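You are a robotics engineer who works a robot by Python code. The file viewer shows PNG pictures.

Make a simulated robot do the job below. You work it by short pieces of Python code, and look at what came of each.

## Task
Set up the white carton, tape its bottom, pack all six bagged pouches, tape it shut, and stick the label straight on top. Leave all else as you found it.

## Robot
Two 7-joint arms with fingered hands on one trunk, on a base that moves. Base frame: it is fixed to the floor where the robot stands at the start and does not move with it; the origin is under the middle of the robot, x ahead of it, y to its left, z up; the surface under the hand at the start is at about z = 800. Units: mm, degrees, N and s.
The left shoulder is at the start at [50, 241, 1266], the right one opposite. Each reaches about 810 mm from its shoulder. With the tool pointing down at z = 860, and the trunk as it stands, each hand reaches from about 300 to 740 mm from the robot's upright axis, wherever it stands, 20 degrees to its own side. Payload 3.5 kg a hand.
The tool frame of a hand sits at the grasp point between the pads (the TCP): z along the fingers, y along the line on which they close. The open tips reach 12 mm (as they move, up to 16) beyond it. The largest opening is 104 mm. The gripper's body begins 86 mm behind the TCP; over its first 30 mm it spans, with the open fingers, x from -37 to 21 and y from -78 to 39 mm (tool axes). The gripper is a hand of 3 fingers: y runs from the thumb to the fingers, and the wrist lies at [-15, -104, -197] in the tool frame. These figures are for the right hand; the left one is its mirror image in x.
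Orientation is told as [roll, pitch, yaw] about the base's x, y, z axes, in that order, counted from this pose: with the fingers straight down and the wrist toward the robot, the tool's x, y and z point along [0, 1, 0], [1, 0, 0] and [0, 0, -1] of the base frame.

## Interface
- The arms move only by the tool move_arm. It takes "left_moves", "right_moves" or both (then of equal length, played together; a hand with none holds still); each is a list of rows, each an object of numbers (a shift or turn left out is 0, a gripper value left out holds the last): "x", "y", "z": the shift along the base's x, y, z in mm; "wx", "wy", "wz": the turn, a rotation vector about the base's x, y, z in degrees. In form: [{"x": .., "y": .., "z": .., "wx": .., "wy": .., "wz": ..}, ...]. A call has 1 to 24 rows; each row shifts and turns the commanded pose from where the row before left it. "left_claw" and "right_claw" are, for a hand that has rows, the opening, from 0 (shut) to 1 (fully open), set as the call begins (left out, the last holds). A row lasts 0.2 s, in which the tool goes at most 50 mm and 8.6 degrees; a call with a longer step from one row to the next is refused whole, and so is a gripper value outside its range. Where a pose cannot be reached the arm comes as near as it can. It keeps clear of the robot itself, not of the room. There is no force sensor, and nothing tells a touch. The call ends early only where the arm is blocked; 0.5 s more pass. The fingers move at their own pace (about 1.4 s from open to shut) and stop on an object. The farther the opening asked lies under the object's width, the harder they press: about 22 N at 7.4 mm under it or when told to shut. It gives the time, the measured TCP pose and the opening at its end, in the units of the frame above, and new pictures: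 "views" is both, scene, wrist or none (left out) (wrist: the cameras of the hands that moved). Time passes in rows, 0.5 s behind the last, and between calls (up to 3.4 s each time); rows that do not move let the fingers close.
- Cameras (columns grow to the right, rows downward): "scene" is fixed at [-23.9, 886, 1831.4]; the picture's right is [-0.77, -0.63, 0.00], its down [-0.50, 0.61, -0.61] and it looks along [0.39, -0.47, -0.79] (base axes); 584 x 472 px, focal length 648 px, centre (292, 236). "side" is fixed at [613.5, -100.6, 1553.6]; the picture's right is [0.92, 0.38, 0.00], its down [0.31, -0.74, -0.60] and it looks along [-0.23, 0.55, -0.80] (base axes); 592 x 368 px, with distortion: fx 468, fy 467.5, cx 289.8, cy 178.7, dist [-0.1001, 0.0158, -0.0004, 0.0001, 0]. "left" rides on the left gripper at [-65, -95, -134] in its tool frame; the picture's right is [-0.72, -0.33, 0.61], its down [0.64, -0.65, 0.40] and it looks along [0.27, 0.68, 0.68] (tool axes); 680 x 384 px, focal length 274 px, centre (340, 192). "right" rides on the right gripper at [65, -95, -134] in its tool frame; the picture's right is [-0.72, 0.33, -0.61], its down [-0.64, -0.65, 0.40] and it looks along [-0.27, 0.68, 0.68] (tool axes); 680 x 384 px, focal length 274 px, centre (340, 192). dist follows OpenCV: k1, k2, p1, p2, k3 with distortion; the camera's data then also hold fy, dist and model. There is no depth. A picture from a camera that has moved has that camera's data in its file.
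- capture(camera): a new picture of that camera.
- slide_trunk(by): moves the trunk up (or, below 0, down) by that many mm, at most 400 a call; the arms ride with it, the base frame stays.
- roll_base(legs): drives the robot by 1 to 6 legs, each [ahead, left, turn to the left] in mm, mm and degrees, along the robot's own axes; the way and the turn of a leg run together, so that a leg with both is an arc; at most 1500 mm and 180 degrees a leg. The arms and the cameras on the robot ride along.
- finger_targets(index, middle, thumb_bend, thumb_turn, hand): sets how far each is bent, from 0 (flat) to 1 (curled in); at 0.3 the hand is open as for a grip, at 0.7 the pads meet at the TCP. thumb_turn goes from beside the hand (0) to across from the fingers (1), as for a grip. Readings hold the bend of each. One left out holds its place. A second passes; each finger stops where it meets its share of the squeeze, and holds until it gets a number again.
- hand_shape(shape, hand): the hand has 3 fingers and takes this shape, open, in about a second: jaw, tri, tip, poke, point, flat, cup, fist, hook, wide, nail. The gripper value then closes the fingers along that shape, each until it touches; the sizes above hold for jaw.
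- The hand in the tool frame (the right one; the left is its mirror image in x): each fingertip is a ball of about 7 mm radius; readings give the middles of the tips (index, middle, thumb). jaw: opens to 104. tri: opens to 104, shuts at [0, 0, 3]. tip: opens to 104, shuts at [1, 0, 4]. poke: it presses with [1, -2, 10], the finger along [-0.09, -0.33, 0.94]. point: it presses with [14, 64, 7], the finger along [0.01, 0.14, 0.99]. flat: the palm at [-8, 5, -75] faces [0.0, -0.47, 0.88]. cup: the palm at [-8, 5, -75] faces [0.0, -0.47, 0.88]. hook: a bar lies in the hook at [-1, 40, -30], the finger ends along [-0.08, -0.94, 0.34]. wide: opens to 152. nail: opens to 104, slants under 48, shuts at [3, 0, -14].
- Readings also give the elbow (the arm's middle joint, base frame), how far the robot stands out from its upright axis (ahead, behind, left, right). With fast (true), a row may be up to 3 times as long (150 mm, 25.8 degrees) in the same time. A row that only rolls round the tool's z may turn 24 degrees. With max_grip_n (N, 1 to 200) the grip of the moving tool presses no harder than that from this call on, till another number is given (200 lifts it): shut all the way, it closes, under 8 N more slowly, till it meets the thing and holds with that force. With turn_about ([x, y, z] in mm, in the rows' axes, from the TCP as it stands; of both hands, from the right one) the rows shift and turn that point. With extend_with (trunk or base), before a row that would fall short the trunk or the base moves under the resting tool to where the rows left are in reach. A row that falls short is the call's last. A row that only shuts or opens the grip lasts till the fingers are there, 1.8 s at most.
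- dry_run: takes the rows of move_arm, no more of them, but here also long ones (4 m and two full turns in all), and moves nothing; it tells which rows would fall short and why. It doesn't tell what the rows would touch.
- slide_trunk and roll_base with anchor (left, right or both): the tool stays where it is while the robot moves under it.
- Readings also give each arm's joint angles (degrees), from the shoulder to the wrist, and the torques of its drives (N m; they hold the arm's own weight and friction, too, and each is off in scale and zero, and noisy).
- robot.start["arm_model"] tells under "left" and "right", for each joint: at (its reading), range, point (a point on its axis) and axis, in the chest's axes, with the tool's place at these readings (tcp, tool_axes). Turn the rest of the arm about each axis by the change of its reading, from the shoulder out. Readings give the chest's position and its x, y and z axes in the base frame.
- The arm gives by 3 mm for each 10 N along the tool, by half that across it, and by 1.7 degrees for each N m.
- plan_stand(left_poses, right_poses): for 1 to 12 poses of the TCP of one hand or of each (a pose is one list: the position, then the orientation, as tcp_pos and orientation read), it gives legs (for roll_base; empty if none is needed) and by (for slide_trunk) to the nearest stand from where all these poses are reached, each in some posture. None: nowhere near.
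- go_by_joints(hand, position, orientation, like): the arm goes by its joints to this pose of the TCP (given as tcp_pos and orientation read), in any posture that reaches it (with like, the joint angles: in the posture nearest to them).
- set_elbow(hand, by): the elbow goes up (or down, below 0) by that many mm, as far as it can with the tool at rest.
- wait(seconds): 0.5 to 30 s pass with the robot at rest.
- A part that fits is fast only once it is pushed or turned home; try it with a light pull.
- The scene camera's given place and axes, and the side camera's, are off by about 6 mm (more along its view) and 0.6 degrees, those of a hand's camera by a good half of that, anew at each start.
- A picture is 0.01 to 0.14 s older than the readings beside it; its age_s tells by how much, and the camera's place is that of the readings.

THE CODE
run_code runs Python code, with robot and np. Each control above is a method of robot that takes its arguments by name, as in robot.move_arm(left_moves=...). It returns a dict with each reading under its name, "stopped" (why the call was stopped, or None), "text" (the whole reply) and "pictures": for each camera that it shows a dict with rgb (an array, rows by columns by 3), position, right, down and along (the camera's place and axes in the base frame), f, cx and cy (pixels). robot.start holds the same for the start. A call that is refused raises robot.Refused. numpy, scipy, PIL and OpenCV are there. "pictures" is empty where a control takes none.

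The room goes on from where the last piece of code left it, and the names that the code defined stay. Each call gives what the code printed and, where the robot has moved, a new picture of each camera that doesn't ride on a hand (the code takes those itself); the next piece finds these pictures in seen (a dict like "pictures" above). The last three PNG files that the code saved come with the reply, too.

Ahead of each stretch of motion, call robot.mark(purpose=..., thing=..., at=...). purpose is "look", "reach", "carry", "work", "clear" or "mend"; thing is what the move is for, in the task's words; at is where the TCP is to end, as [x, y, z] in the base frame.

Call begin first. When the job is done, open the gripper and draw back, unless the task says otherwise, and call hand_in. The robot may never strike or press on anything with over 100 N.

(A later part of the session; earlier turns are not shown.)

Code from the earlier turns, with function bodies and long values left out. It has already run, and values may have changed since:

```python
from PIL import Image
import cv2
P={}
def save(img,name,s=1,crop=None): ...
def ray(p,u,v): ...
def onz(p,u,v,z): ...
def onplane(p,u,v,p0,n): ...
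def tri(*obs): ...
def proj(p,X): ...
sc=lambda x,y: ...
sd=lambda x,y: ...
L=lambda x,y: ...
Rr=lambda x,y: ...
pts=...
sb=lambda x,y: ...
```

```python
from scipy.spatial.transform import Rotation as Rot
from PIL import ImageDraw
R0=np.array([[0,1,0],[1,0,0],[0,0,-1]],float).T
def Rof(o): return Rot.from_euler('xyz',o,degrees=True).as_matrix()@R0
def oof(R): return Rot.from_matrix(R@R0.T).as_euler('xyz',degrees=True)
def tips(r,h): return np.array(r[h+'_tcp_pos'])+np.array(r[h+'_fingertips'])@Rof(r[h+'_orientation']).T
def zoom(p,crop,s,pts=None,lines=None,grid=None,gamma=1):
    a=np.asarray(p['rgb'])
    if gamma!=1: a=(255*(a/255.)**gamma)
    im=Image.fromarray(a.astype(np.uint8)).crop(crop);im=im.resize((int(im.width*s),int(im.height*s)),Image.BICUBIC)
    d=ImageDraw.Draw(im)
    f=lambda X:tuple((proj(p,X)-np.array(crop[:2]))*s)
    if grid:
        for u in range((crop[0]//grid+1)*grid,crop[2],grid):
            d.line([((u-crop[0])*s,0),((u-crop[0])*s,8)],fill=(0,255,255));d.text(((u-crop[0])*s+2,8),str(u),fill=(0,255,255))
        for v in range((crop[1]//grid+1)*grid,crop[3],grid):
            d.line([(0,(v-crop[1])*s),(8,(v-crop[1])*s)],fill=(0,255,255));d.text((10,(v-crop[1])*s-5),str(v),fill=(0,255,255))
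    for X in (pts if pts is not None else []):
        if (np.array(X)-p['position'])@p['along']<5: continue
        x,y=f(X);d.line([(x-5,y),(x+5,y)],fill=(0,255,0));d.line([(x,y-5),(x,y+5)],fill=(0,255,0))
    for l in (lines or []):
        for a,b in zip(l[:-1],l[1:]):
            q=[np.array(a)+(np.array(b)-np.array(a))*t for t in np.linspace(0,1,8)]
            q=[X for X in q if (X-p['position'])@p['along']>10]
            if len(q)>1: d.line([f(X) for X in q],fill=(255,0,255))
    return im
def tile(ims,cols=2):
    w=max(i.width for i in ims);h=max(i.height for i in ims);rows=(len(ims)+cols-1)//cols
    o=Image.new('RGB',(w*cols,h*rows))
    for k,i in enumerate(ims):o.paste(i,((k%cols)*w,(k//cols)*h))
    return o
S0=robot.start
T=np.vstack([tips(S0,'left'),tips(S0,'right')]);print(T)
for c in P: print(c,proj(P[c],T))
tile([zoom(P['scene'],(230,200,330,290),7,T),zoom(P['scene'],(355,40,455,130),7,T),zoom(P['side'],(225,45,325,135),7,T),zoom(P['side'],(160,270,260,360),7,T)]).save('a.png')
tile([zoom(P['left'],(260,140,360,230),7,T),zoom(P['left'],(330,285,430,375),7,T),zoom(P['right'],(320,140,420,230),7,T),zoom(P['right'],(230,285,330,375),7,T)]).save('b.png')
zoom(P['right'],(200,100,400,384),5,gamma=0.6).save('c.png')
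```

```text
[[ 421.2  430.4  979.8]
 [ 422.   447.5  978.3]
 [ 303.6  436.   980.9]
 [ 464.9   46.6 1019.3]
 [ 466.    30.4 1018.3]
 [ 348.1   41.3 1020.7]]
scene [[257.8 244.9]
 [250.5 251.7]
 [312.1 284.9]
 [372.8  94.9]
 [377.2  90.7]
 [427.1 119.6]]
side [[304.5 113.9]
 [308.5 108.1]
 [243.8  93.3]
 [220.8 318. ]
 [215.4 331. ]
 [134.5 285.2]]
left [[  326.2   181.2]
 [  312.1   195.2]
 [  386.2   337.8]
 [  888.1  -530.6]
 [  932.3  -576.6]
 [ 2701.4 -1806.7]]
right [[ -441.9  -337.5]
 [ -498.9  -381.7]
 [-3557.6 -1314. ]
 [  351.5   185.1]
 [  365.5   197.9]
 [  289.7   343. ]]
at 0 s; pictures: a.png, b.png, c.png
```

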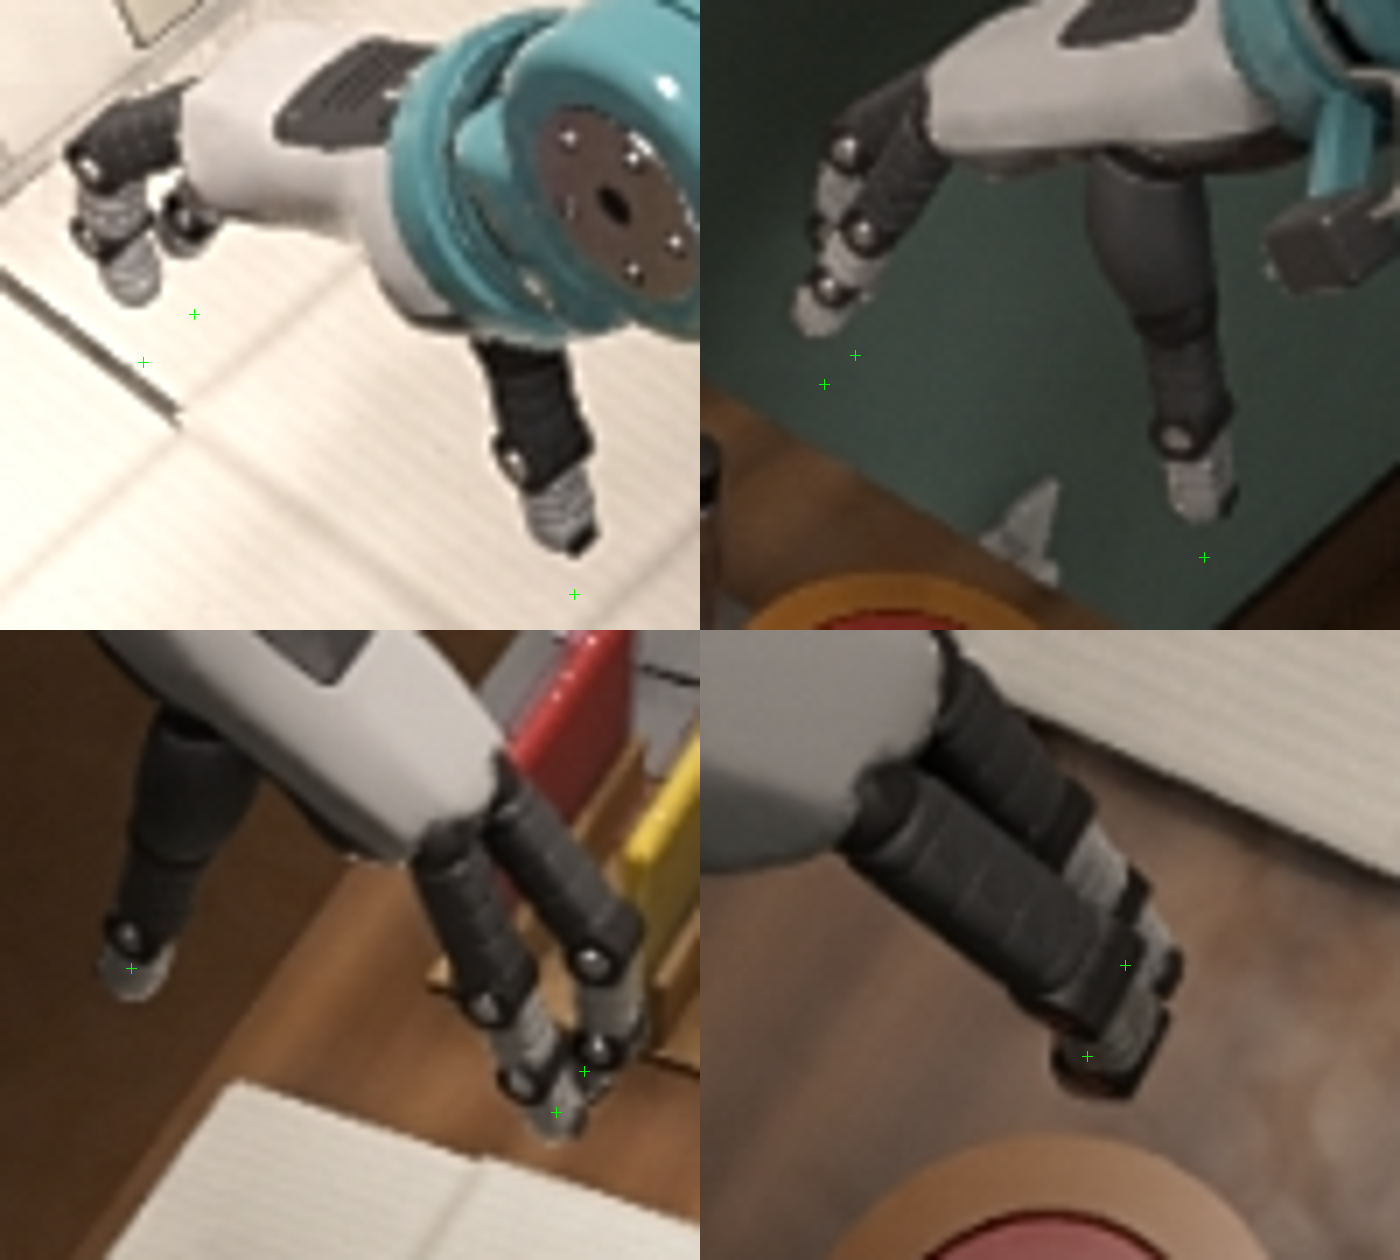

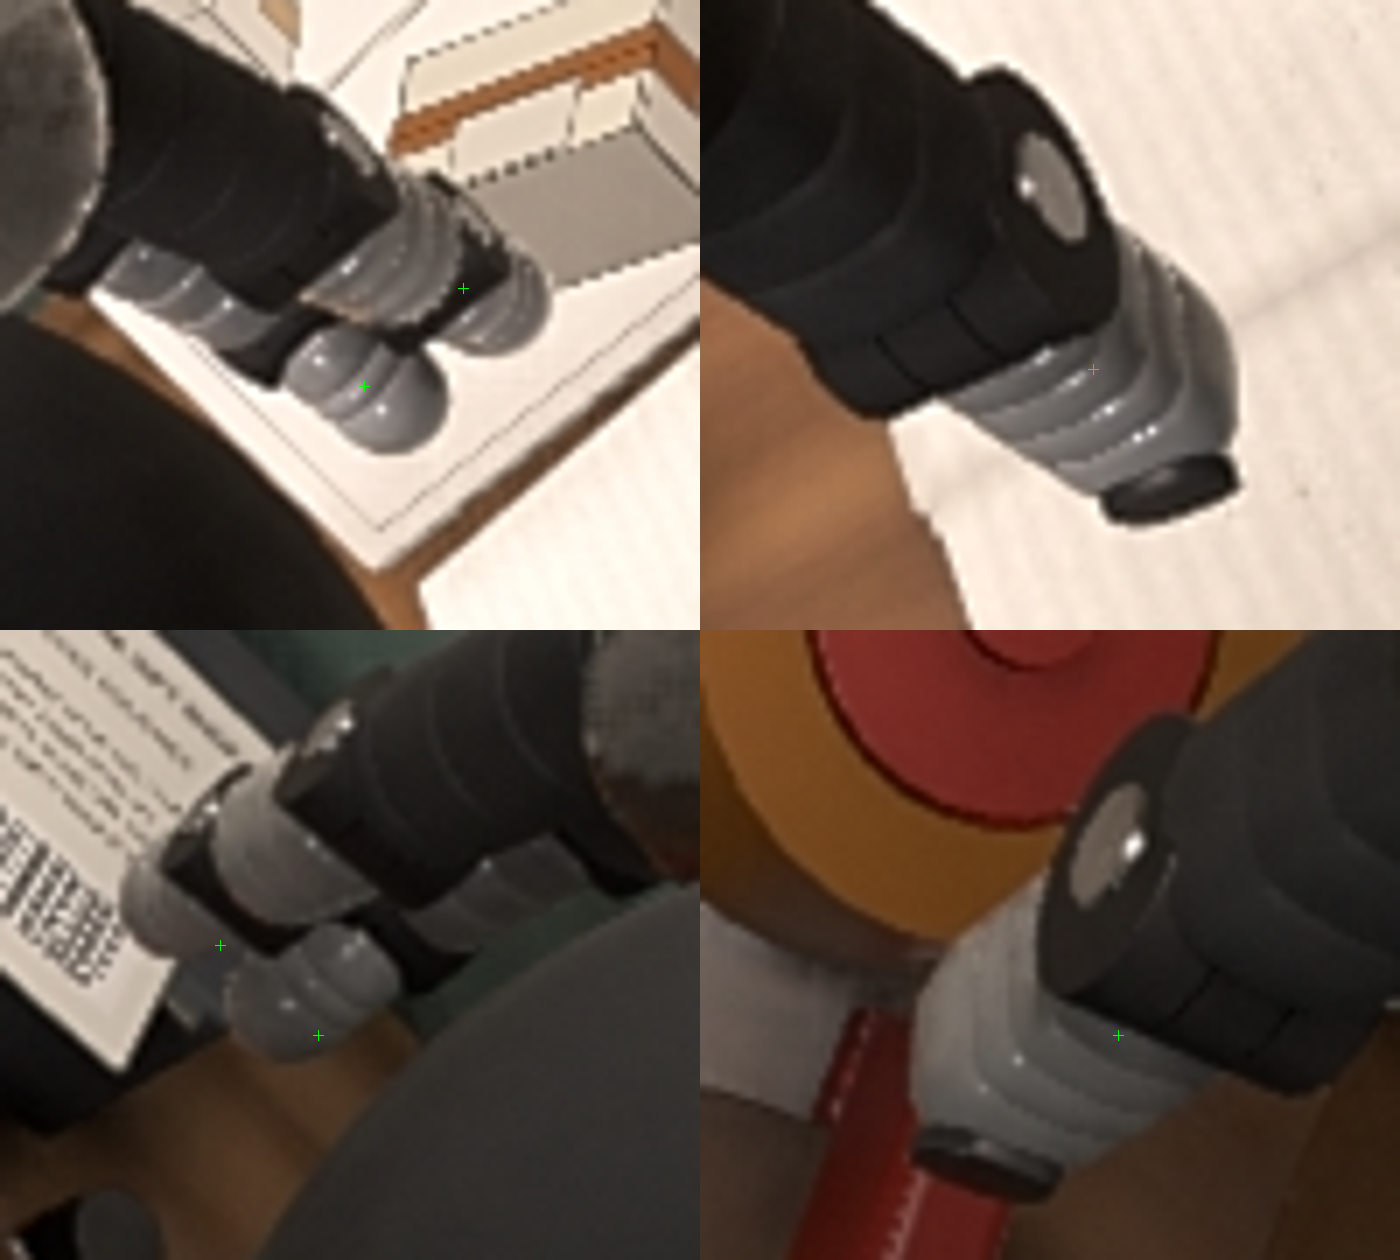

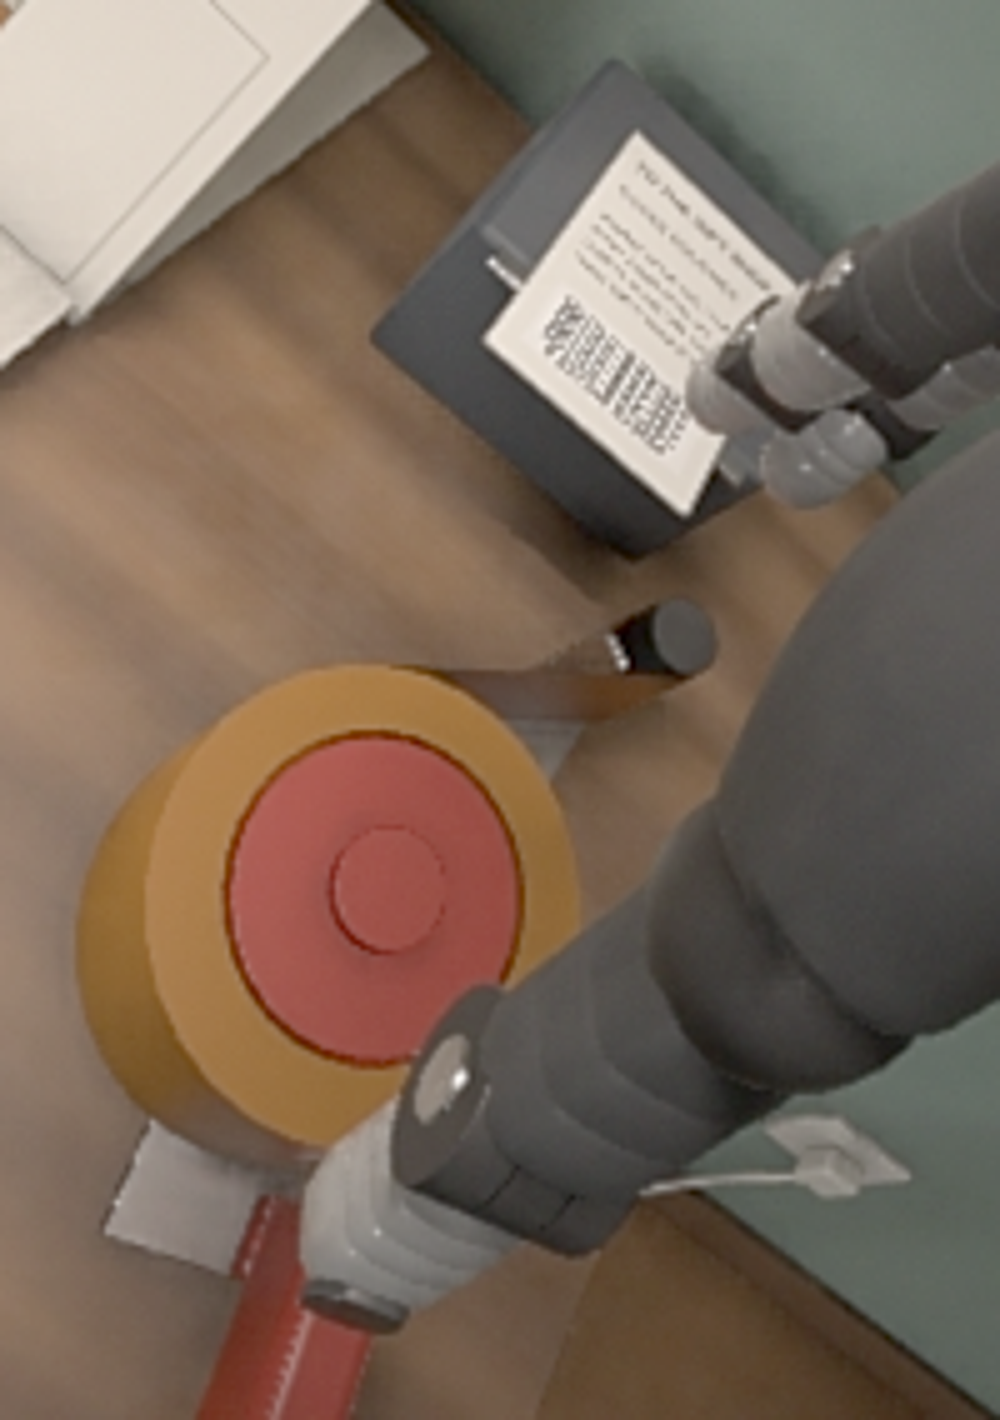

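```python
from scipy.optimize import least_squares
def corr(p,c):
    A=np.array([p['right'],p['down'],p['along']],float).T
    U,_,Vt=np.linalg.svd(A);A=U@Vt
    B=A@Rot.from_rotvec(np.radians(c[3:])).as_matrix()
    q=dict(p);q['position']=np.array(p['position'])+A@c[:3];q['right'],q['down'],q['along']=B.T;return q
name=lambda p:[k for k in P if P[k] is p][0]
sa=lambda x,y:(P['scene'],50+x/5,20+y/5)
rz=lambda x,y:(P['right'],200+x/5,100+y/5)
free={k:v for k,v in pts.items() if k not in ['near crease right','near slot outer']}
free['btl']=[sa(75,655),sd(1470,232),L(340,163)]
free['btr']=[sa(1005,85),sd(1197,1150)]
free['roll']=[sb(745,528),rz(390,889)]
free['roller']=[sb(556,326),rz(684,636)]
free['lab1']=[sb(352,414),rz(485,341)]
free['lab2']=[sb(481,298),rz(686,517)]
free['lab3']=[sb(104,268),rz(638,131)]
free['prn']=[sb(233,543),rz(372,338)]
free['plate']=[sb(897,742),rz(105,1232)]
free['fa1']=[sa(1105,668),L(950,35),Rr(428,177)]
free['fa2']=[sa(935,793),L(824,146),Rr(302,54),sd(922,885)]
free['fa3']=[sa(1003,935),L(878,223),Rr(241,140),sd(830,912)]
free['fa4']=[sa(1165,807),L(1004,122),Rr(366,251),sd(745,1098)]
free['red']=[sa(858,675),L(757,80),sd(1017,829)]
del free['fa2'][3],free['fa3'][3]
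known=[('scene','left',1,230+133/7,200+281/7),('scene','left',2,230+562/7,200+520/7),('scene','right',0,355+120/7,40+311/7),('scene','right',2,355+502/7,40+490/7),
('side','left',2,225+133/7,45+342/7),('side','left',0,225+556/7,45+485/7),
('left','left',1,315.4,196.9),('left','left',0,330.7,182.9),('right','right',1,360.7,193.6),('right','right',0,345.4,178.9)]
cams=['scene','side','left','right'];keys=list(free)
def res(x,verbose=False):
    C={c:corr(P[c],x[6*i:6*i+6]) for i,c in enumerate(cams)};r=[]
    for i,c in enumerate(cams):
        sp,sr=((5,0.6) if i<2 else (2.5,0.4));s=np.array([sp,sp,sp*1.6,sr,sr,sr]);r+=list(x[6*i:6*i+6]/s)
    off=x[24:27];r+=list(off/3)
    for j,k in enumerate(keys):
        X=x[27+3*j:30+3*j];e=[proj(C[name(p)],X)-[u,v] for p,u,v in free[k]]
        r+=list(np.ravel(e)/0.6)
        if verbose:print(k,X,np.ravel(e))
    for c,h,i,u,v in known:
        o=off*[1 if h=='right' else -1,1,1] if i<2 else np.array([0,0,off[2]])
        X=tips(S0,h)[i]+Rof(S0[h+'_orientation'])@o;e=proj(C[c],X)-[u,v];r+=list(e/0.9)
        if verbose:print(c,h,i,e)
    return np.array(r)
x0=np.r_[np.zeros(27),np.ravel([tri(*free[k])[0] for k in keys])]
s=least_squares(res,x0,loss='soft_l1');res(s.x,True);print(s.x[:24].reshape(4,6),s.x[24:27])
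CAL={c:s.x[6*i:6*i+6] for i,c in enumerate(cams)}
```

```text
near-left corner [264.8 561.6 809.3] [-0.1 -0.  -0.2  0. ]
near crease left [349.6 562.  806.7] [-0.4 -0.1 -0.6  0.1]
far crease left [471.  558.3 808.8] [ 0.5  0.1  0.8 -0.1]
far-left corner [555.6 551.2 809.2] [ 0.4  0.1  0.2  0.2 -0.3  0. ]
near slot inner [340.8 393.4 814.3] [-0.1 -0.4 -0.2  0.4 -0.1  0.2]
far slot inner [466.2 388.7 812.8] [-0.4 -0.1 -0.  -0.2  0.3 -0. ]
far slot outer [549.1 383.7 814.1] [-0.1  0.5 -0.4  0.2 -0.2 -0.4]
far-right corner [541.  147.6 811.9] [ 0.7  0.4 -0.3  0.3 -0.4 -0.1  0.  -0.2]
far crease right [457.7 149.  813.4] [ 0.  -0.3 -0.2 -0.1  0.1  0.4]
board bl [571.  562.1 806.5] [ 0.5  0.2  0.4 -0.  -0.1 -0.1]
btl [ 720.7  551.  1066.4] [ 0. -0.  0. -0.  0.  0.]
btr [ 692.9  133.5 1063.7] [-0.2 -0.1 -0.1  0. ]
roll [443.7   3.7 857.2] [ 0.1  0.1  0.  -0.1]
roller [557.3 -39.  854.7] [ 0.1  0.2  0.1 -0.1]
lab1 [575.   61.8 874.3] [-0.1 -0.3 -0.2  0.1]
lab2 [575.3 -14.7 874.5] [ 0.   0.2  0.1 -0.1]
lab3 [689.2  62.  876.5] [-0.  -0.3 -0.2  0.1]
prn [611.1  81.4 801.5] [-0.1 -0.1 -0.1  0.1]
plate [369.5   3.9 799.3] [-0. -0. -0.  0.]
fa1 [585.4 203.5 873.3] [ 0.1  0.3 -0.2 -0.1  0.1  0.1]
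fa2 [592.9 297.3 873.1] [ 0.   0.2  0.  -0.1  0.  -0. ]
fa3 [559.6 300.1 815. ] [-0.6 -0.1  1.5  0.1 -0.  -0.3]
fa4 [552.5 206.  816.3] [-0.2 -0.1  0.5  0.1  0.1  0.1  0.5 -0.6]
red [622.2 303.9 926.4] [ 0.1 -0.2  0.1  0.1  0.1 -0.1]
scene left 1 [-0.2 -0.3]
scene left 2 [-0.4 -0.1]
scene right 0 [ 0.3 -0.1]
scene right 2 [ 0.3 -0.3]
side left 2 [-0.1 -0.2]
side left 0 [-0.   0.3]
left left 1 [ 0.7 -0. ]
left left 0 [-0.6  0.1]
right right 1 [-0.4 -0.5]
right right 0 [0.3 0.8]
[[-3.1  0.5  2.7 -1.   0.3 -0.6]
 [-3.6 -0.5 -2.  -0.1  0.2  0.1]
 [-1.1 -0.8 -1.5  0.2 -0.2 -0. ]
 [ 2.8  3.1  8.3 -0.1  0.2 -0.1]] [0.9 0.2 0.9]
at 0 s; pictures: none, as the robot has not moved
```

```python
def cap(c): return corr(robot.capture(camera=c)['pictures'][c],CAL[c])
Q={c:corr(P[c],CAL[c]) for c in P}
Q0=dict(Q)
def rect(p,o,ex,ey,w,h,s=2,gamma=1):
    # image of plane o+u*ex+v*ey (u right, v down)
    U,V=np.meshgrid(np.arange(int(w*s))/s,np.arange(int(h*s))/s)
    X=np.array(o,float)+U[...,None]*np.array(ex,float)+V[...,None]*np.array(ey,float)
    uv=(proj(p,X)-0.5).astype(np.float32)
    a=cv2.remap(np.asarray(p['rgb']).astype(np.uint8),uv[...,0],uv[...,1],cv2.INTER_CUBIC)
    if gamma!=1:a=(255*(a/255.)**gamma).astype(np.uint8)
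    return Image.fromarray(a)
def top(p,z,x0,x1,y0,y1,s=2,g=50,gamma=1):
    im=rect(p,[x1,y1,z],[0,-1,0],[-1,0,0],y1-y0,x1-x0,s,gamma);d=ImageDraw.Draw(im)
    for x in range(-(-x0//g)*g,x1,g):
        d.text((2,(x1-x)*s-5),str(x),fill=(0,255,255))
        for y in range(-(-y0//g)*g,y1,g):
            a,b=(y1-y)*s,(x1-x)*s;d.line([(a-3,b),(a+3,b)],fill=(0,200,255));d.line([(a,b-3),(a,b+3)],fill=(0,200,255))
    for y in range(-(-y0//g)*g,y1,g): d.text(((y1-y)*s-8,2),str(y),fill=(0,255,255))
    return im
tile([top(Q['scene'],806,200,750,-160,850,1.4),top(Q['side'],806,200,750,-160,850,1.4)],1).save('a.png')
tile([top(Q['scene'],853,220,600,-130,110,3,20,0.6),top(Q['right'],853,220,600,-130,110,3,20,0.6)],2).save('b.png')
tile([zoom(Q['scene'],(40,270,250,470),4,grid=20),zoom(Q['side'],(270,20,440,150),5,grid=20)],2).save('c.png')
```

```text
at 0 s; pictures: a.png, b.png, c.png
```

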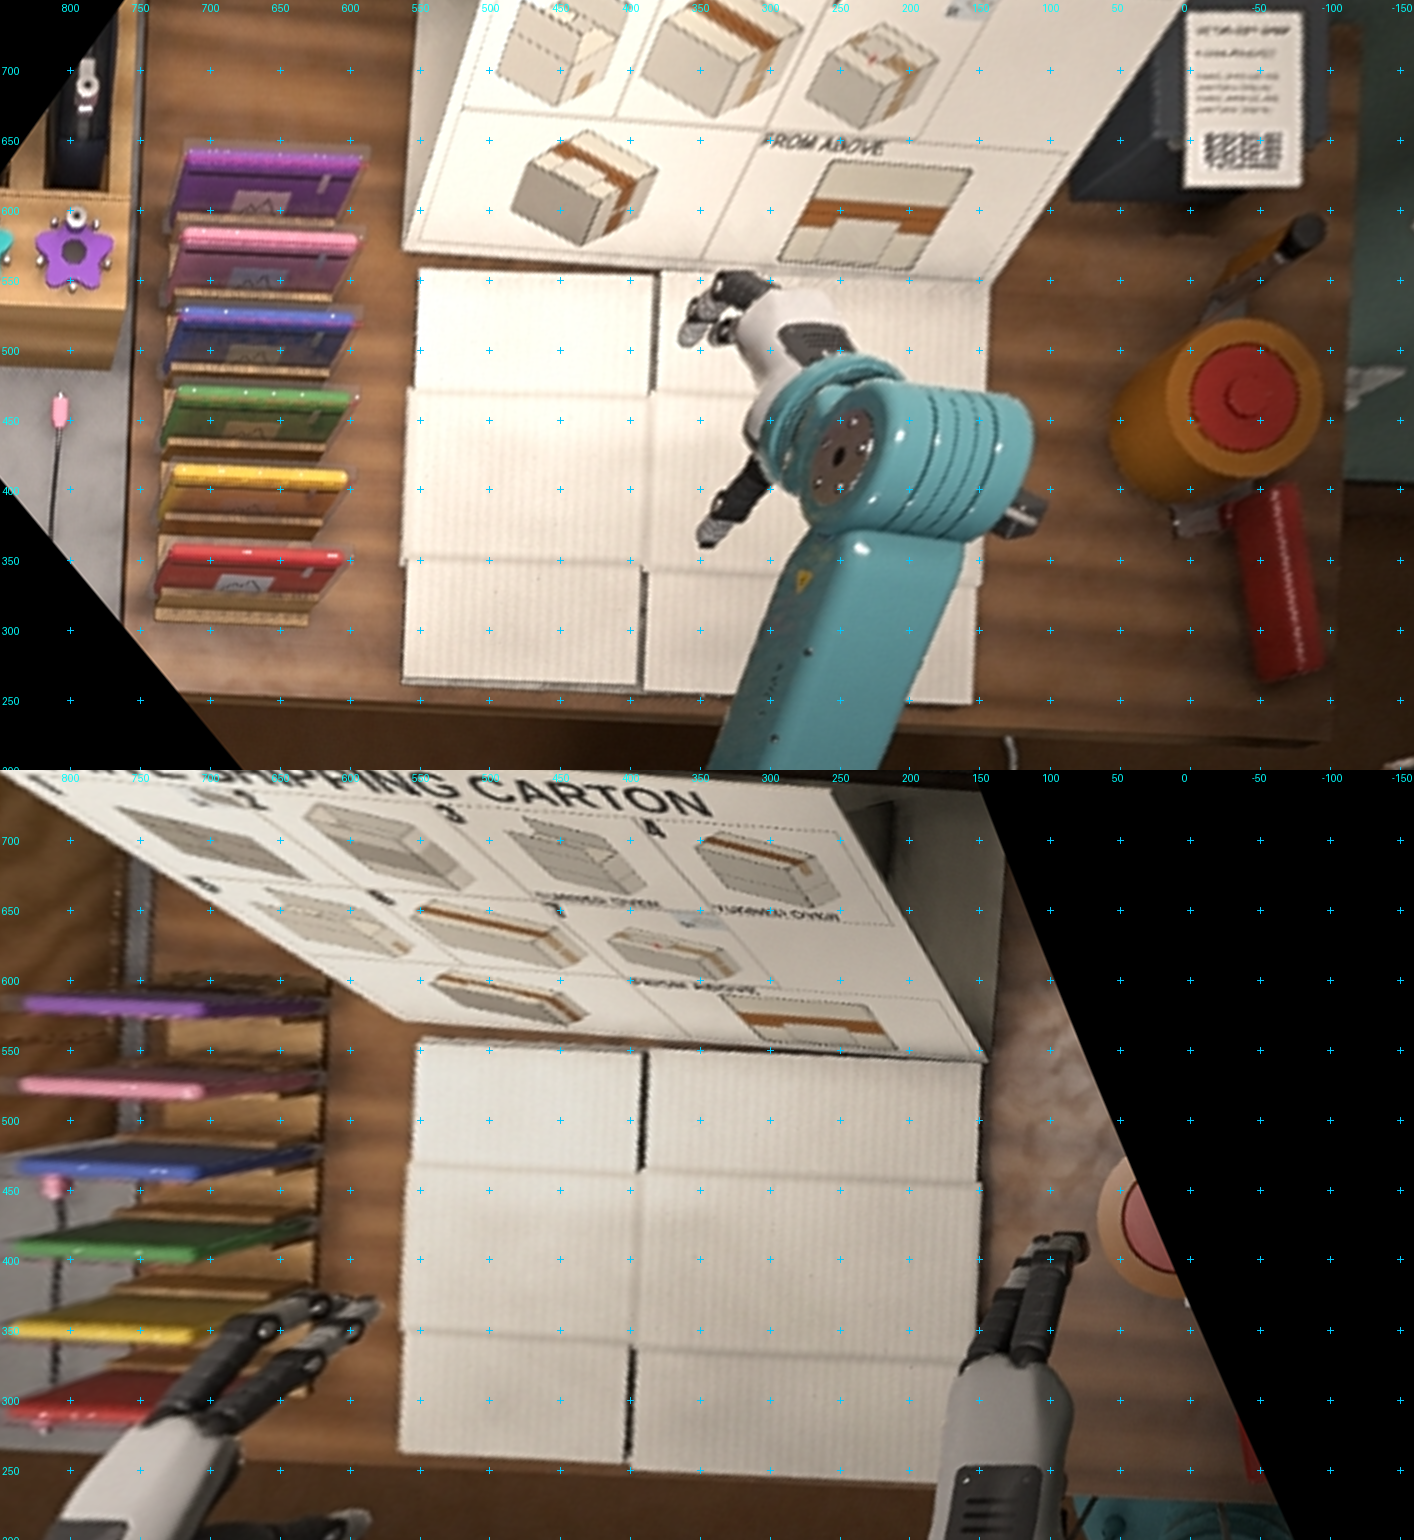

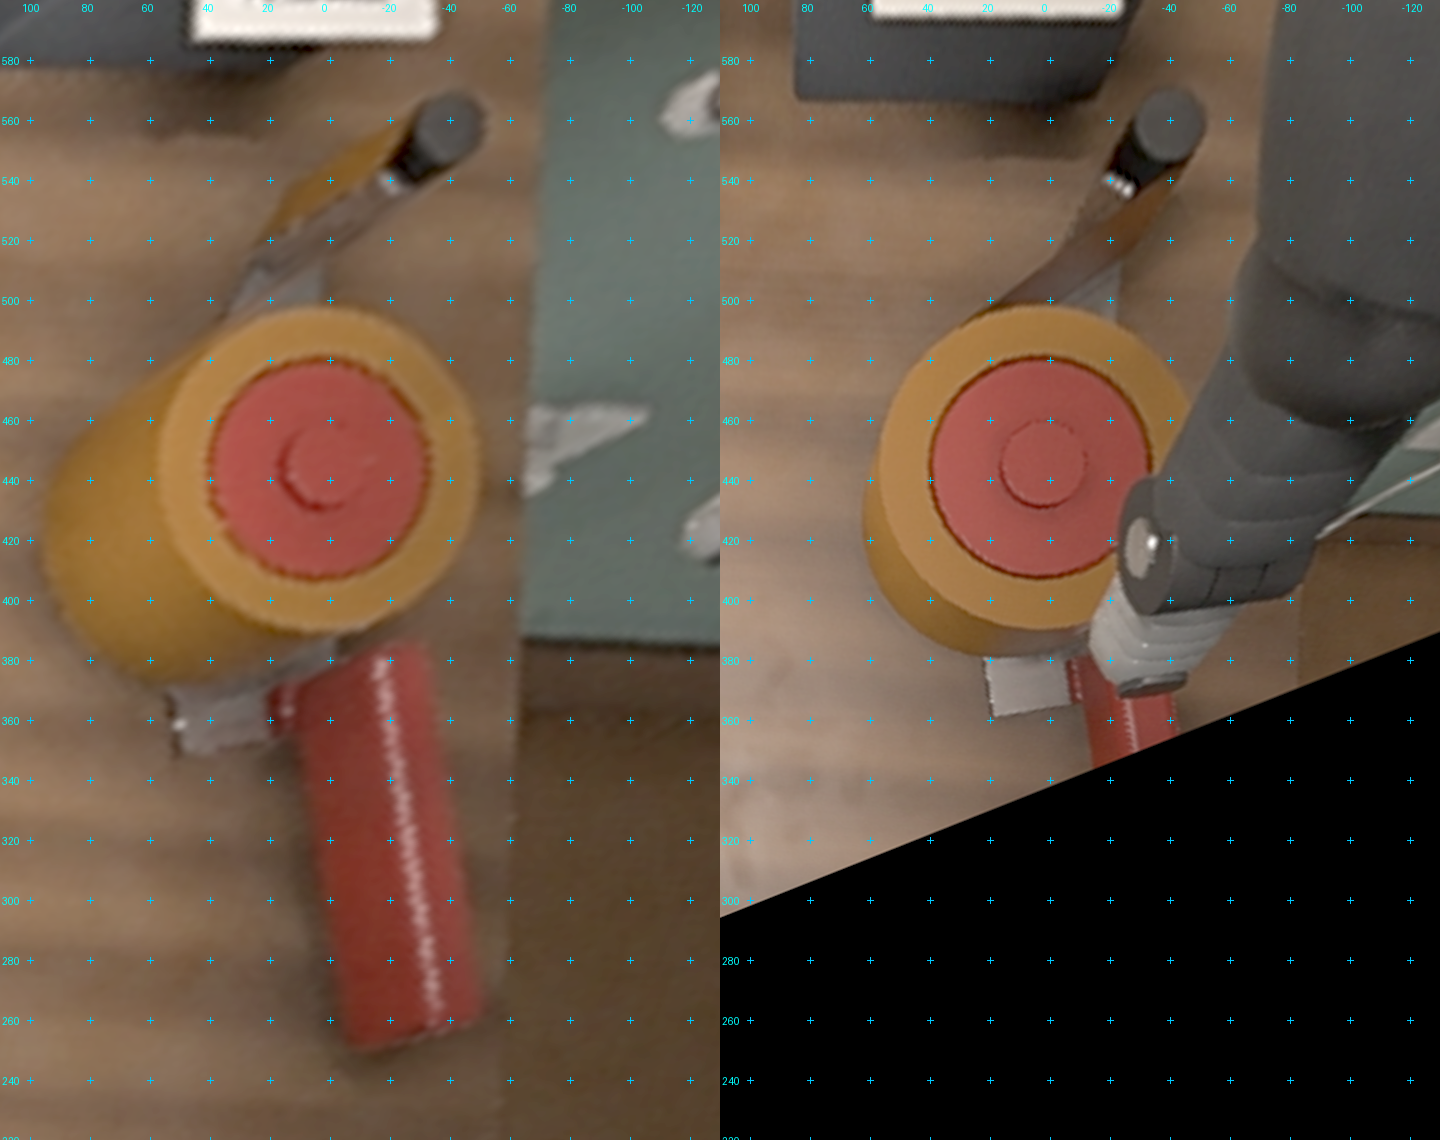

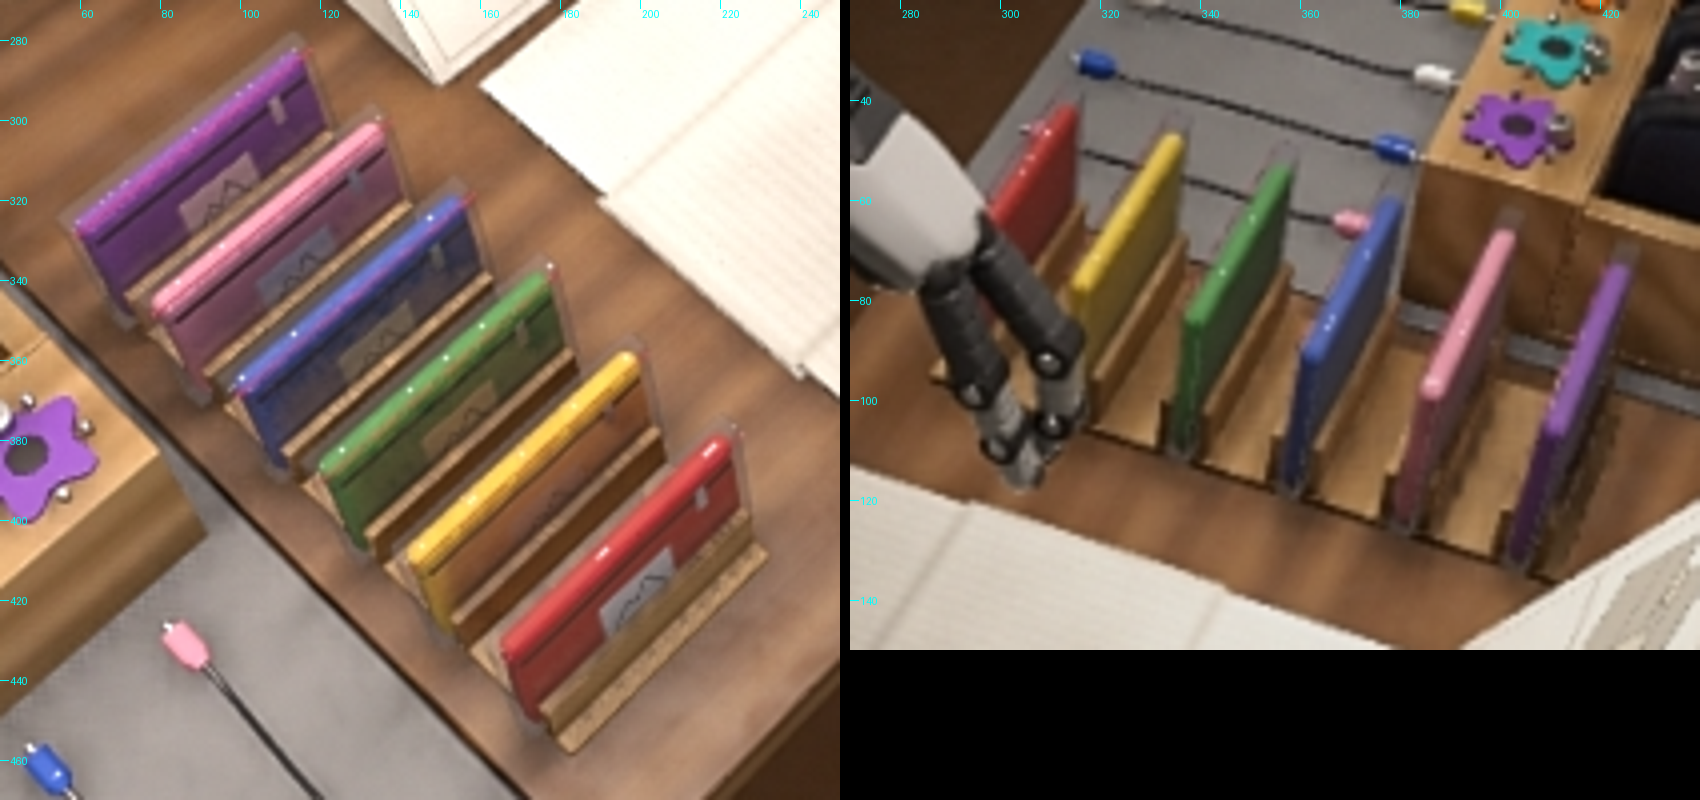

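```python
AM=S0['arm_model']
def rv(v): return Rot.from_rotvec(np.radians(v)).as_matrix()
RX=lambda a:rv([a,0,0]);RY=lambda a:rv([0,a,0]);RZ=lambda a:rv([0,0,a])
def rotm(a,t):
    K=np.array([[0,-a[2],a[1]],[a[2],0,-a[0]],[-a[1],a[0],0]]);return np.eye(3)+np.sin(t)*K+(1-np.cos(t))*K@K
def fk(h,q,full=False):
    m=AM[h];R=np.eye(3);t=np.zeros(3);ps=[];ax=[]
    for i in range(7):
        a=np.array(m['axis'][i]);a=a/np.linalg.norm(a);p=np.array(m['point'][i])
        ps.append(R@p+t);ax.append(R@a)
        Ri=rotm(a,np.radians(q[i]-m['at'][i]));t=R@(p-Ri@p)+t;R=R@Ri
    x=R@np.array(m['tcp'])+t;Rt=R@np.array(m['tool_axes']).T
    return (x,Rt,np.array(ps),np.array(ax)) if full else (x,Rt)
def chest(r): return np.array(r['chest position']),np.array(r['chest axes']).T
def ik(h,p,R,q0,ch,w=0.02):
    c,A=ch;pl=A.T@(np.array(p)-c);Rl=A.T@R;rg=np.array(AM[h]['range']);mid=rg.mean(1);half=(rg[:,1]-rg[:,0])/2
    def f(q):
        x,Rt=fk(h,q);return np.r_[x-pl,np.degrees(Rot.from_matrix(Rt@Rl.T).as_rotvec())*3,w*(q-q0),1.5*((q-mid)/half)**5]
    s=least_squares(f,np.clip(q0,rg[:,0]+2.1,rg[:,1]-2.1),bounds=(rg[:,0]+2,rg[:,1]-2),max_nfev=60)
    return s.x,np.linalg.norm(s.fun[:6])
ST={'r':S0};CMD={}
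def sync(hs=('left','right')):
    for h in hs: CMD[h]=(np.array(ST['r'][h+'_tcp_pos'],float),Rof(ST['r'][h+'_orientation']))
sync()
def show(r=None,hs=('left','right')):
    r=r or ST['r']
    print('t',r['clock'],'stopped:',r['stopped'],'base',r['robot x, y, heading'],'chest',r['chest position'])
    for h in hs:
        p=np.array(r[h+'_tcp_pos']);R=Rof(r[h+'_orientation'])
        print(' ',h,p,r[h+'_orientation'],'gap',r[h+'_finger_gap'],'bend',r[h+'_bend'],'err',p-CMD[h][0],np.degrees(Rot.from_matrix(R@CMD[h][1].T).as_rotvec()),'\n    q',r[h+'_joint angles'],'tq',r[h+'_joint torques'],'elb',r[h+'_elbow'])
def interp(a,b,t):
    d=Rot.from_matrix(b[1]@a[1].T).as_rotvec()
    return (np.array(a[0],float)+(np.array(b[0],float)-a[0])*t,Rot.from_rotvec(d*t).as_matrix()@a[1])
def dist(a,b): return np.linalg.norm(np.array(a[0],float)-b[0]),np.degrees(Rot.from_matrix(b[1]@a[1].T).magnitude())
def dense(W,step,ang,start=None):
    # W: {hand:[pose,...]} equal length; step may be a list
    n=len(next(iter(W.values())));cur={h:(start or CMD)[h] for h in W};out={h:[] for h in W}
    for i in range(n):
        st=step[i] if hasattr(step,'__len__') else step
        k=max(1,max(int(np.ceil(max(dist(cur[h],W[h][i])[0]/st,dist(cur[h],W[h][i])[1]/ang)-1e-6)) for h in W))
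        for h in W:
            out[h]+=[interp(cur[h],W[h][i],(j+1)/k) for j in range(k)];cur[h]=out[h][-1]
    return out
def rows(a,ps):
    o=[]
    for b in ps:
        d=b[0]-a[0];w=np.degrees(Rot.from_matrix(b[1]@a[1].T).as_rotvec())
        o.append(dict(zip(['x','y','z','wx','wy','wz'],[round(float(v),3) for v in np.r_[d,w]])));a=b
    return o
def go(L=None,R=None,lc=None,rc=None,step=40,ang=8,quiet=False,**kw):
    W={h:w for h,w in (('left',L),('right',R)) if w is not None};D=dense(W,step,ang);n=len(next(iter(D.values())))
    for i in range(0,n,24):
        a=dict(kw)
        for h in D:
            a[h+'_moves']=rows(CMD[h],D[h][i:i+24])
            c=lc if h=='left' else rc
            if c is not None and i==0:a[h+'_claw']=float(c)
        r=robot.move_arm(**a);ST['r']=r
        for h in D: CMD[h]=D[h][i:i+24][-1]
        if r['stopped']:
            print('STOPPED',r['stopped']);show();sync(list(D));return False
    if not quiet: show(hs=list(D))
    return True
def dry(L=None,R=None):
    a={h+'_moves':rows(CMD[h],[(np.array(p,float),r) for p,r in w]) for h,w in (('left',L),('right',R)) if w is not None}
    print(robot.dry_run(**a)['text'])
def chk(h,ps,ch=None,q=None,start=None,every=3):
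    ch=ch or chest(ST['r']);q=np.array(q if q is not None else ST['r'][h+'_joint angles'],float)
    D=dense({h:ps},60,15,start)[h]
    for i,(p,R) in enumerate(D):
        q,e=ik(h,p,R,q,ch)
        if i%every==0 or i==len(D)-1 or e>3: print(h[0],i,p.round(),q.round(),'e%.1f'%e,'elb',(ch[0]+ch[1]@fk(h,q,True)[2][3]).round())
    return q
for h in ['left','right']:
    for q in [np.zeros(7)]:
        x,Rt,ps,ax=fk(h,q,True);print(h,x,'\n',Rt.round(2).tolist(),'\n',ps,'\n',ax)
top(Q['right'],803,340,600,-90,80,5,20,0.6).save('a.png')
```

```text
left [ -15.3  225.4 -800.3] 
 [[-0.0, 0.8, -0.6], [1.0, 0.0, -0.0], [0.0, -0.6, -0.8]] 
 [[  20.   173.5    0. ]
 [  20.   240.5    0. ]
 [  20.   240.5  -90.5]
 [  48.8  240.5 -301.6]
 [  20.   240.5 -390.6]
 [  20.   240.5 -580. ]
 [  20.   240.5 -634.9]] 
 [[ 0. -1.  0.]
 [ 1.  0.  0.]
 [-0.  0.  1.]
 [ 0. -1.  0.]
 [-0.  0.  1.]
 [ 0. -1.  0.]
 [-0.  0.  1.]]
right [ -15.3 -225.6 -800.5] 
 [[-0.0, 0.8, -0.6], [1.0, 0.0, -0.0], [0.0, -0.6, -0.8]] 
 [[  20.  -173.5    0. ]
 [  20.  -240.5    0. ]
 [  20.  -240.5  -90.5]
 [  48.7 -240.5 -301.6]
 [  20.  -240.6 -390.7]
 [  20.  -240.6 -580. ]
 [  19.9 -240.6 -635.1]] 
 [[ 0. -1.  0.]
 [-1.  0.  0.]
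 [ 0. -0. -1.]
 [ 0. -1. -0.]
 [-0.  0. -1.]
 [ 0. -1. -0.]
 [-0.  0. -1.]]
at 0 s; pictures: a.png
```

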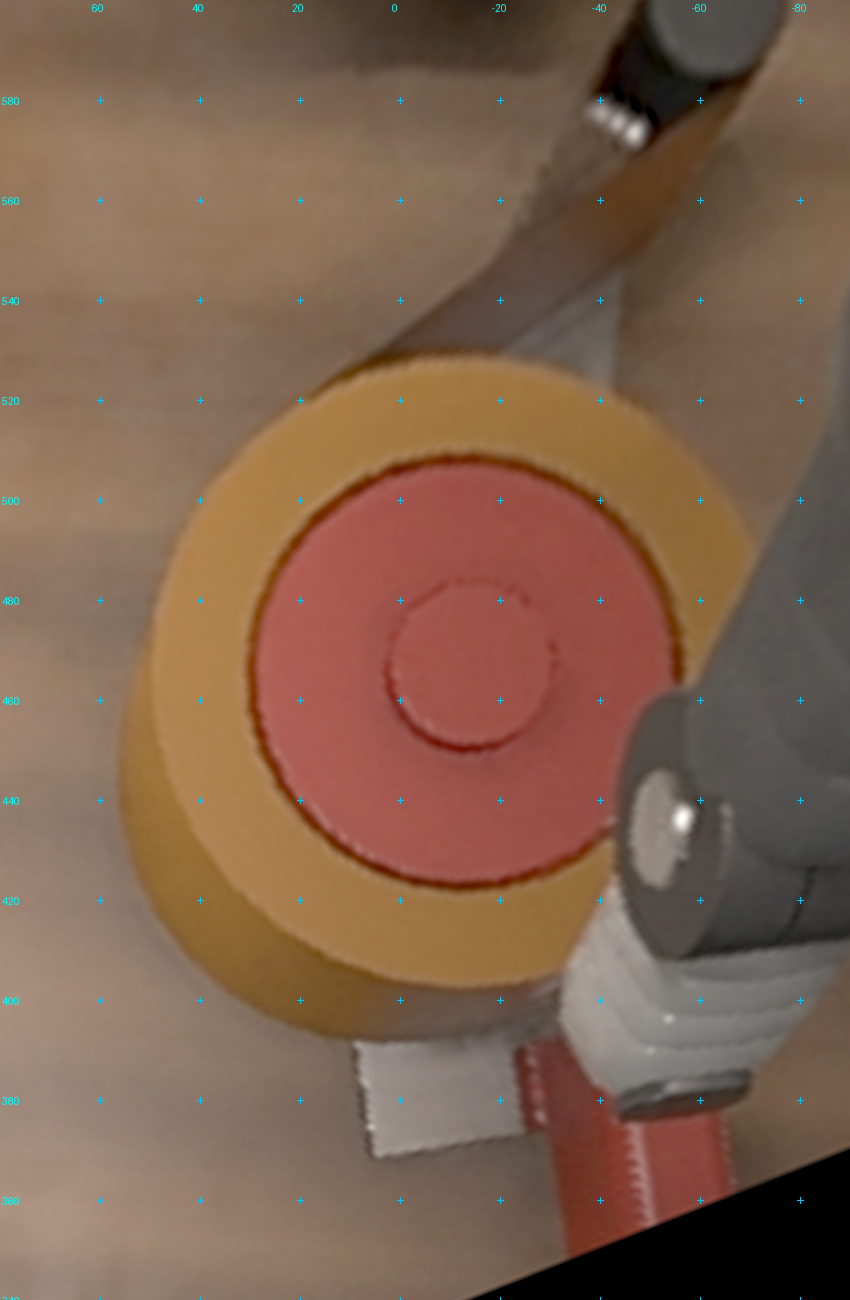

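```python
print('dustpan',onz(Q['side'],75,145,0),onz(Q['side'],115,160,0),onz(Q['side'],140,120,0),onz(Q['side'],125,97,20))
print('basket',onz(Q['side'],35,75,300),onz(Q['side'],25,130,0),onz(Q['side'],50,150,700))
print('white disc',onz(Q['scene'],445,300,0),onz(Q['scene'],480,267,0),onz(Q['scene'],445,300,200))
tile([zoom(Q['side'],(0,0,260,368),3,gamma=0.6,lines=[[[240*np.cos(t),340+240*np.sin(t),0] for t in np.linspace(0,6.28,24)],[[240*np.cos(t),240*np.sin(t),0] for t in np.linspace(0,6.28,24)]]),zoom(Q['scene'],(330,104,584,472),3,gamma=0.6,lines=[[[240*np.cos(t),340+240*np.sin(t),0] for t in np.linspace(0,6.28,24)],[[240*np.cos(t),240*np.sin(t),0] for t in np.linspace(0,6.28,24)]])]).save('a.png')
```

```text
dustpan [-781.7  775.4    0. ] [-560.   772.4    0. ] [-590.4 1016.1    0. ] [-728.4 1103.5   20. ]
basket [-924.1  855.3  300. ] [-1067.4   760.1     0. ] [-204.5  343.2  700. ]
white disc [ 275.3 -290.8    0. ] [ 252.7 -479.6    0. ] [ 242.9 -162.   200. ]
at 0 s; pictures: a.png
```

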